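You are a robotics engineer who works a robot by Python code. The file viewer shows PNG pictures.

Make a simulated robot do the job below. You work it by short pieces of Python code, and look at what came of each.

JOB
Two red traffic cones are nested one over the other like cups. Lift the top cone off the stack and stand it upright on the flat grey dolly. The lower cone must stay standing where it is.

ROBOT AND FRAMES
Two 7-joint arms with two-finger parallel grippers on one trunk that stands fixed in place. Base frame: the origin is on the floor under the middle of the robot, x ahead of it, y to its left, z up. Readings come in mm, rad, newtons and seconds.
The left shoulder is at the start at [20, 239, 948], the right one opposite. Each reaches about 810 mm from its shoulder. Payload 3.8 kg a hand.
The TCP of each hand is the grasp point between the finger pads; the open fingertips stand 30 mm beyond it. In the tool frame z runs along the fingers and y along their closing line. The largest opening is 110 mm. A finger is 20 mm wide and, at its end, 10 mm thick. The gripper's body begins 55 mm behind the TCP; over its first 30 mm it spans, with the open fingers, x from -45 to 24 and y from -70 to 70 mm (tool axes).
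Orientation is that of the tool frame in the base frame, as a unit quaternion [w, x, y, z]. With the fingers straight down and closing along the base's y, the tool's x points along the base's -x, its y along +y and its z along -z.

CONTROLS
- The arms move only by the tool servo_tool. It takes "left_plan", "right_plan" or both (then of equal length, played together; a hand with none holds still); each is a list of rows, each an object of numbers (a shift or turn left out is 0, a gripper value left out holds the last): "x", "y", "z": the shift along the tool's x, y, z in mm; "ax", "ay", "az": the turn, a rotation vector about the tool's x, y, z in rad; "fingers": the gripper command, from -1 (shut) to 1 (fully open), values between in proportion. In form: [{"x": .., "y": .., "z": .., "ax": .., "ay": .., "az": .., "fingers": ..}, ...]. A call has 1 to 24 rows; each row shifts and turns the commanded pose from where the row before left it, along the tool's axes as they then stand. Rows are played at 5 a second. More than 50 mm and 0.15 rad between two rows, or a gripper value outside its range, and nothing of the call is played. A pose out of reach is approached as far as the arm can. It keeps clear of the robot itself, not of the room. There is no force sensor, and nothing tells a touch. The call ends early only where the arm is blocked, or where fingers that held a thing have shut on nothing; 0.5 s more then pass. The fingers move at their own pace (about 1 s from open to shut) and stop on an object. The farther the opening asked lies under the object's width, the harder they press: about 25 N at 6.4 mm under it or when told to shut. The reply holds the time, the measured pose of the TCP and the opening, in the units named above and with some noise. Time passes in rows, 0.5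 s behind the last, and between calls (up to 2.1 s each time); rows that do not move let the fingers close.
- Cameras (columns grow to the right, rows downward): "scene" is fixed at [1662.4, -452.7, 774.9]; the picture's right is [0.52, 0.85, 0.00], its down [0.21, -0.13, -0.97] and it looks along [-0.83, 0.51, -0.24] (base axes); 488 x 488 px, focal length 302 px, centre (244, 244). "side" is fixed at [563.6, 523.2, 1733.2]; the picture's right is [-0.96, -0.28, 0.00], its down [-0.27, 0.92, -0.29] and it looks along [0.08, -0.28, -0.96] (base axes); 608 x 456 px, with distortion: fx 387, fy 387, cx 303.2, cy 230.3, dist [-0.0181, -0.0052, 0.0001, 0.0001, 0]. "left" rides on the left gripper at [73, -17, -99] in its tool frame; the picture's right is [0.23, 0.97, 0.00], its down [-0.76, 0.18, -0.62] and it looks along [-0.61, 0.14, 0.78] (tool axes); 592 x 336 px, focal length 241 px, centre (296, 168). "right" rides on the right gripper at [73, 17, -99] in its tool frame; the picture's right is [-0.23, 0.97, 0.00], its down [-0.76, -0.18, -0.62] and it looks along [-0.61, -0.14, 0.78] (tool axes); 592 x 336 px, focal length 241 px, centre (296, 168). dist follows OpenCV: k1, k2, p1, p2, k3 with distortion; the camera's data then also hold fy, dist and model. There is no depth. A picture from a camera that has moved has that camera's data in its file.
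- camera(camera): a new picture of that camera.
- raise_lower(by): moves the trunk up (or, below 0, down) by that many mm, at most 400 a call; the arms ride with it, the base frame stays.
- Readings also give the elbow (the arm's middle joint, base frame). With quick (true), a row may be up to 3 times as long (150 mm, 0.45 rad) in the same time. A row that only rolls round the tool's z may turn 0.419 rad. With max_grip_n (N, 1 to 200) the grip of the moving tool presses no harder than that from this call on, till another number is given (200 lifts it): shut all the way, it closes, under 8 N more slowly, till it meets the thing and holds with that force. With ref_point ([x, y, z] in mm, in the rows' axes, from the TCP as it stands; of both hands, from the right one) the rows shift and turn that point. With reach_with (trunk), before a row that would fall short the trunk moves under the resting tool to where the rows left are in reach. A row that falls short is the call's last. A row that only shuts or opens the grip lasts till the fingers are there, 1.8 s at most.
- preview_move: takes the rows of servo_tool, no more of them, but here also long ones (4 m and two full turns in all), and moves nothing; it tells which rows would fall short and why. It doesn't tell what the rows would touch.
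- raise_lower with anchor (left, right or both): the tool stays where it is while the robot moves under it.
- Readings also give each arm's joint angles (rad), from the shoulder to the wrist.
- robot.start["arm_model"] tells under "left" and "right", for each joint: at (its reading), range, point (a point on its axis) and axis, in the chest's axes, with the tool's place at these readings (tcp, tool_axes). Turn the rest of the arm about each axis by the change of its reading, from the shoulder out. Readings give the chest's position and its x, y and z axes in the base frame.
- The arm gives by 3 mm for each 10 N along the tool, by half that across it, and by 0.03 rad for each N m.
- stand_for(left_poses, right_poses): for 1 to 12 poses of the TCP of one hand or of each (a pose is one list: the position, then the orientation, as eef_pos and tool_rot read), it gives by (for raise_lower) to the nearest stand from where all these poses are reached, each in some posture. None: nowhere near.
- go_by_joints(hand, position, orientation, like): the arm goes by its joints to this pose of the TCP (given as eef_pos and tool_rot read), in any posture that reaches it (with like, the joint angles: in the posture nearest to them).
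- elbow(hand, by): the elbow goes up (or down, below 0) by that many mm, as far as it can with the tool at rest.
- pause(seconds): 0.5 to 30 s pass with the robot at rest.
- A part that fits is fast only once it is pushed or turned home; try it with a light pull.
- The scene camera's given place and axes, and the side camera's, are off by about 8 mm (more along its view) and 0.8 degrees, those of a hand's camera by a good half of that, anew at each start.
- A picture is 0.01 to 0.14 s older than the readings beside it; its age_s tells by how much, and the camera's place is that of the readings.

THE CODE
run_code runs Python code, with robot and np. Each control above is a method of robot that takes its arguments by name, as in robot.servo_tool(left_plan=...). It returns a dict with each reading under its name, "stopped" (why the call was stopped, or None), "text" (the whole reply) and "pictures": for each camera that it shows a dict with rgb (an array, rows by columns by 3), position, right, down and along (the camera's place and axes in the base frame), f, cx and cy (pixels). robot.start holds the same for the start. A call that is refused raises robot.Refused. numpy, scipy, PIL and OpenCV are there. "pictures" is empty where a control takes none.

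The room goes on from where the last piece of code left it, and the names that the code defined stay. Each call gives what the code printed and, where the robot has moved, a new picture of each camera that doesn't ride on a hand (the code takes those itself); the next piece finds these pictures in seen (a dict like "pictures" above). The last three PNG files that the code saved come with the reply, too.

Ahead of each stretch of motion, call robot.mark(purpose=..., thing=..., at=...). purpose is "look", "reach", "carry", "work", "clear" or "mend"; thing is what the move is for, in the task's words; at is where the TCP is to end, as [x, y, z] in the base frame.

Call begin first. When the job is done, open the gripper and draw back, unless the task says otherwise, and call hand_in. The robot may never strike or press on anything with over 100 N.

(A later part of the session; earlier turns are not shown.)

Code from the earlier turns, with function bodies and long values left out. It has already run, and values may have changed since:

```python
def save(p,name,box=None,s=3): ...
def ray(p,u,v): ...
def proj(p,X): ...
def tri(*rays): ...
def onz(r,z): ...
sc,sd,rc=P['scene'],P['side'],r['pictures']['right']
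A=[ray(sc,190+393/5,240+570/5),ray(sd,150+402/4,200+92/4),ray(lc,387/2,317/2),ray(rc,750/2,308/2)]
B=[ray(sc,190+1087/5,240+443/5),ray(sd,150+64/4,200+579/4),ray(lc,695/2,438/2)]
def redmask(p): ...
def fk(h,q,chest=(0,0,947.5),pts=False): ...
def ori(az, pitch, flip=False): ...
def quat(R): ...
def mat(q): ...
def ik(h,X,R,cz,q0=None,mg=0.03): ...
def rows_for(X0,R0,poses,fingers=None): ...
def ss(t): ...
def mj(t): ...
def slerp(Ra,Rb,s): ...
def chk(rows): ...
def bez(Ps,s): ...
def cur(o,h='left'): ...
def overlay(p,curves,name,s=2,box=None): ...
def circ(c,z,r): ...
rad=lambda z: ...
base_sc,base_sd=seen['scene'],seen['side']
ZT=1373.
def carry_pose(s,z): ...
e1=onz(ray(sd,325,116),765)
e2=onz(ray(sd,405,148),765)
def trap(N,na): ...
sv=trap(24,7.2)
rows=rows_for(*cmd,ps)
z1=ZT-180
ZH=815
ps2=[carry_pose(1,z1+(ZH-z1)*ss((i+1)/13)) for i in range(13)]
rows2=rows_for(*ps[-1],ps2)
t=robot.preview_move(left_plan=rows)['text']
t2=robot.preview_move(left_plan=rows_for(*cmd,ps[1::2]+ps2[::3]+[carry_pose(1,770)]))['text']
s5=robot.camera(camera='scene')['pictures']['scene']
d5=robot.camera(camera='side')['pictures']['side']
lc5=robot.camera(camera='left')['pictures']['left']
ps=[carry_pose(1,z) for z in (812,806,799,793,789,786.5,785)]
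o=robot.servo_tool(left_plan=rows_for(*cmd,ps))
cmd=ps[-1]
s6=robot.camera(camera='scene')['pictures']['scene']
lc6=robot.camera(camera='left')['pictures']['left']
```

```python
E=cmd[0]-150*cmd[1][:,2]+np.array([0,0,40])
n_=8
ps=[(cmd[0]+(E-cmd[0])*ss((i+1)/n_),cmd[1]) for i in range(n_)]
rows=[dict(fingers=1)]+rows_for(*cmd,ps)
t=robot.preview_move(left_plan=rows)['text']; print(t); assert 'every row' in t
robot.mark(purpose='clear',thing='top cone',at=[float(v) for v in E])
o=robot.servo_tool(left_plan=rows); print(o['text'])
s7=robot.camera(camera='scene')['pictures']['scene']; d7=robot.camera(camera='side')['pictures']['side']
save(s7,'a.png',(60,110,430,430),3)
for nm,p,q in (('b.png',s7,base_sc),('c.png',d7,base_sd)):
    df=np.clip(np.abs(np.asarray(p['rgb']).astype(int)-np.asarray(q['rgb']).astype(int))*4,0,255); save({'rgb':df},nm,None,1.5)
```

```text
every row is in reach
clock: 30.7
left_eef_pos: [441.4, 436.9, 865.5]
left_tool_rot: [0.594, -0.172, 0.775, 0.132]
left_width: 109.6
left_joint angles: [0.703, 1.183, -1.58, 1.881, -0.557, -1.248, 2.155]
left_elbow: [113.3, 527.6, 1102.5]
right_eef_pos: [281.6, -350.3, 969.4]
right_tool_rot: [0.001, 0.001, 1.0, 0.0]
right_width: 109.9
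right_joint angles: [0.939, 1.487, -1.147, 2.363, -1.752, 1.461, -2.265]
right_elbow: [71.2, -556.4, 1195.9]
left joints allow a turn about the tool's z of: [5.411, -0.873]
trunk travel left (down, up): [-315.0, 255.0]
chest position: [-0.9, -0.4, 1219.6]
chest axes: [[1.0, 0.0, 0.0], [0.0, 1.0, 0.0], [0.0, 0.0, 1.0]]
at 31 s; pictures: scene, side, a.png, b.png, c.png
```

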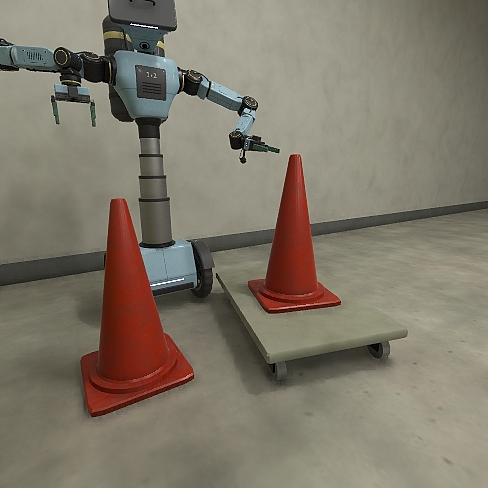

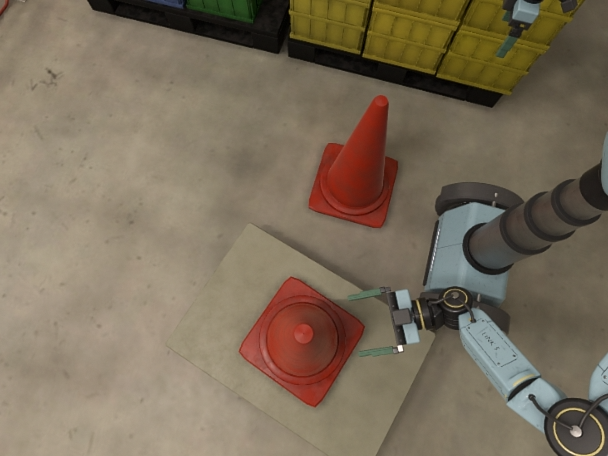

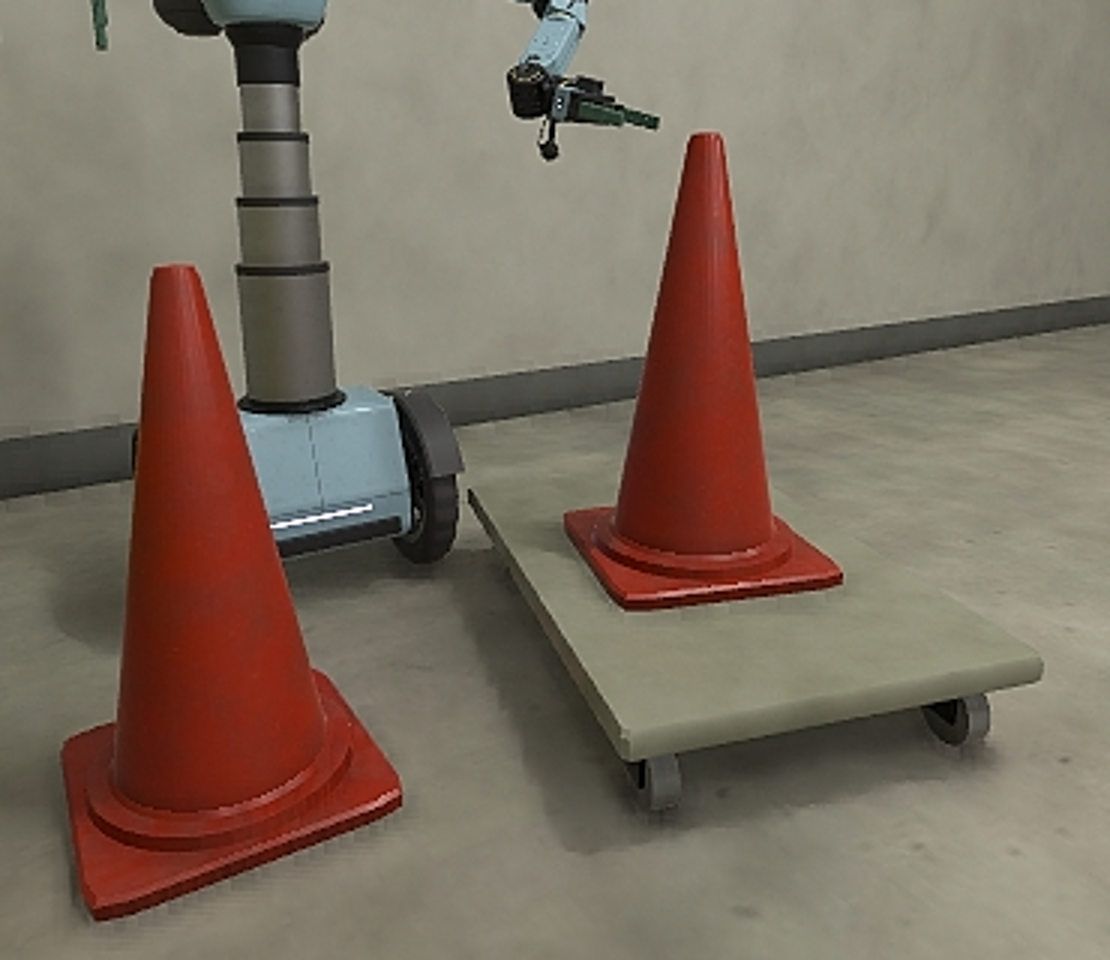

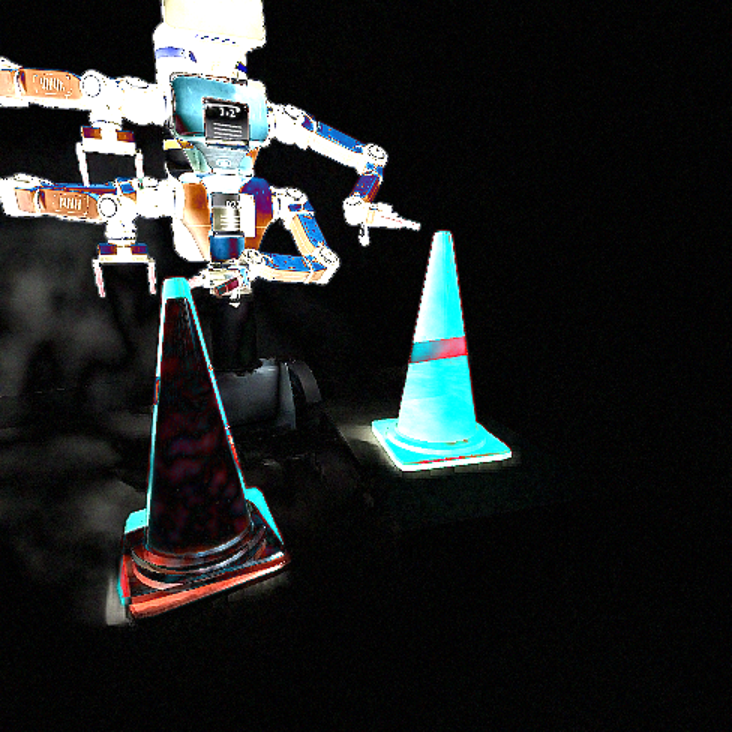

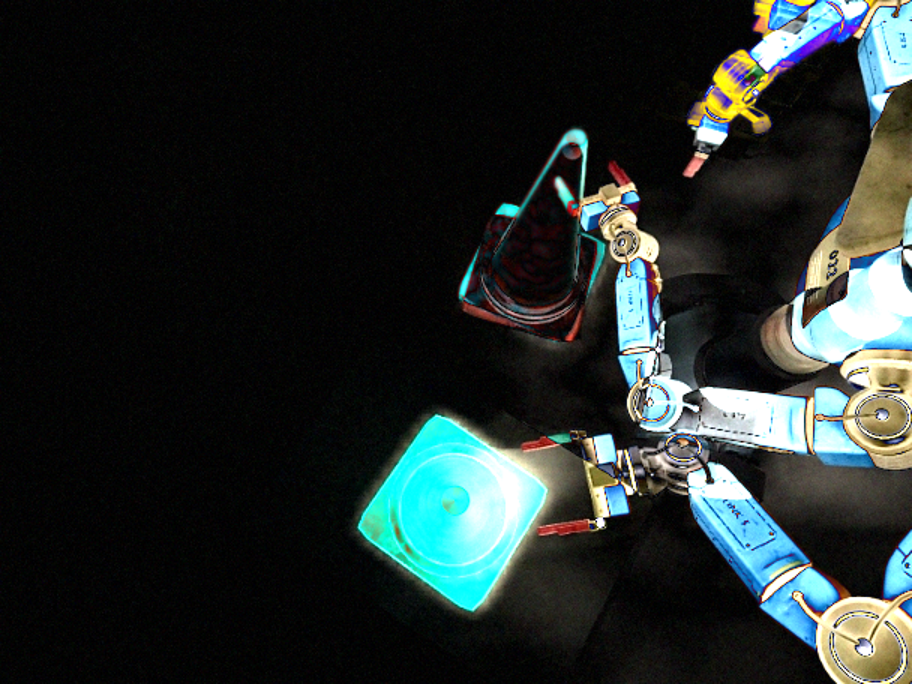

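Request:
hand_in()

```text
Handed in.
```

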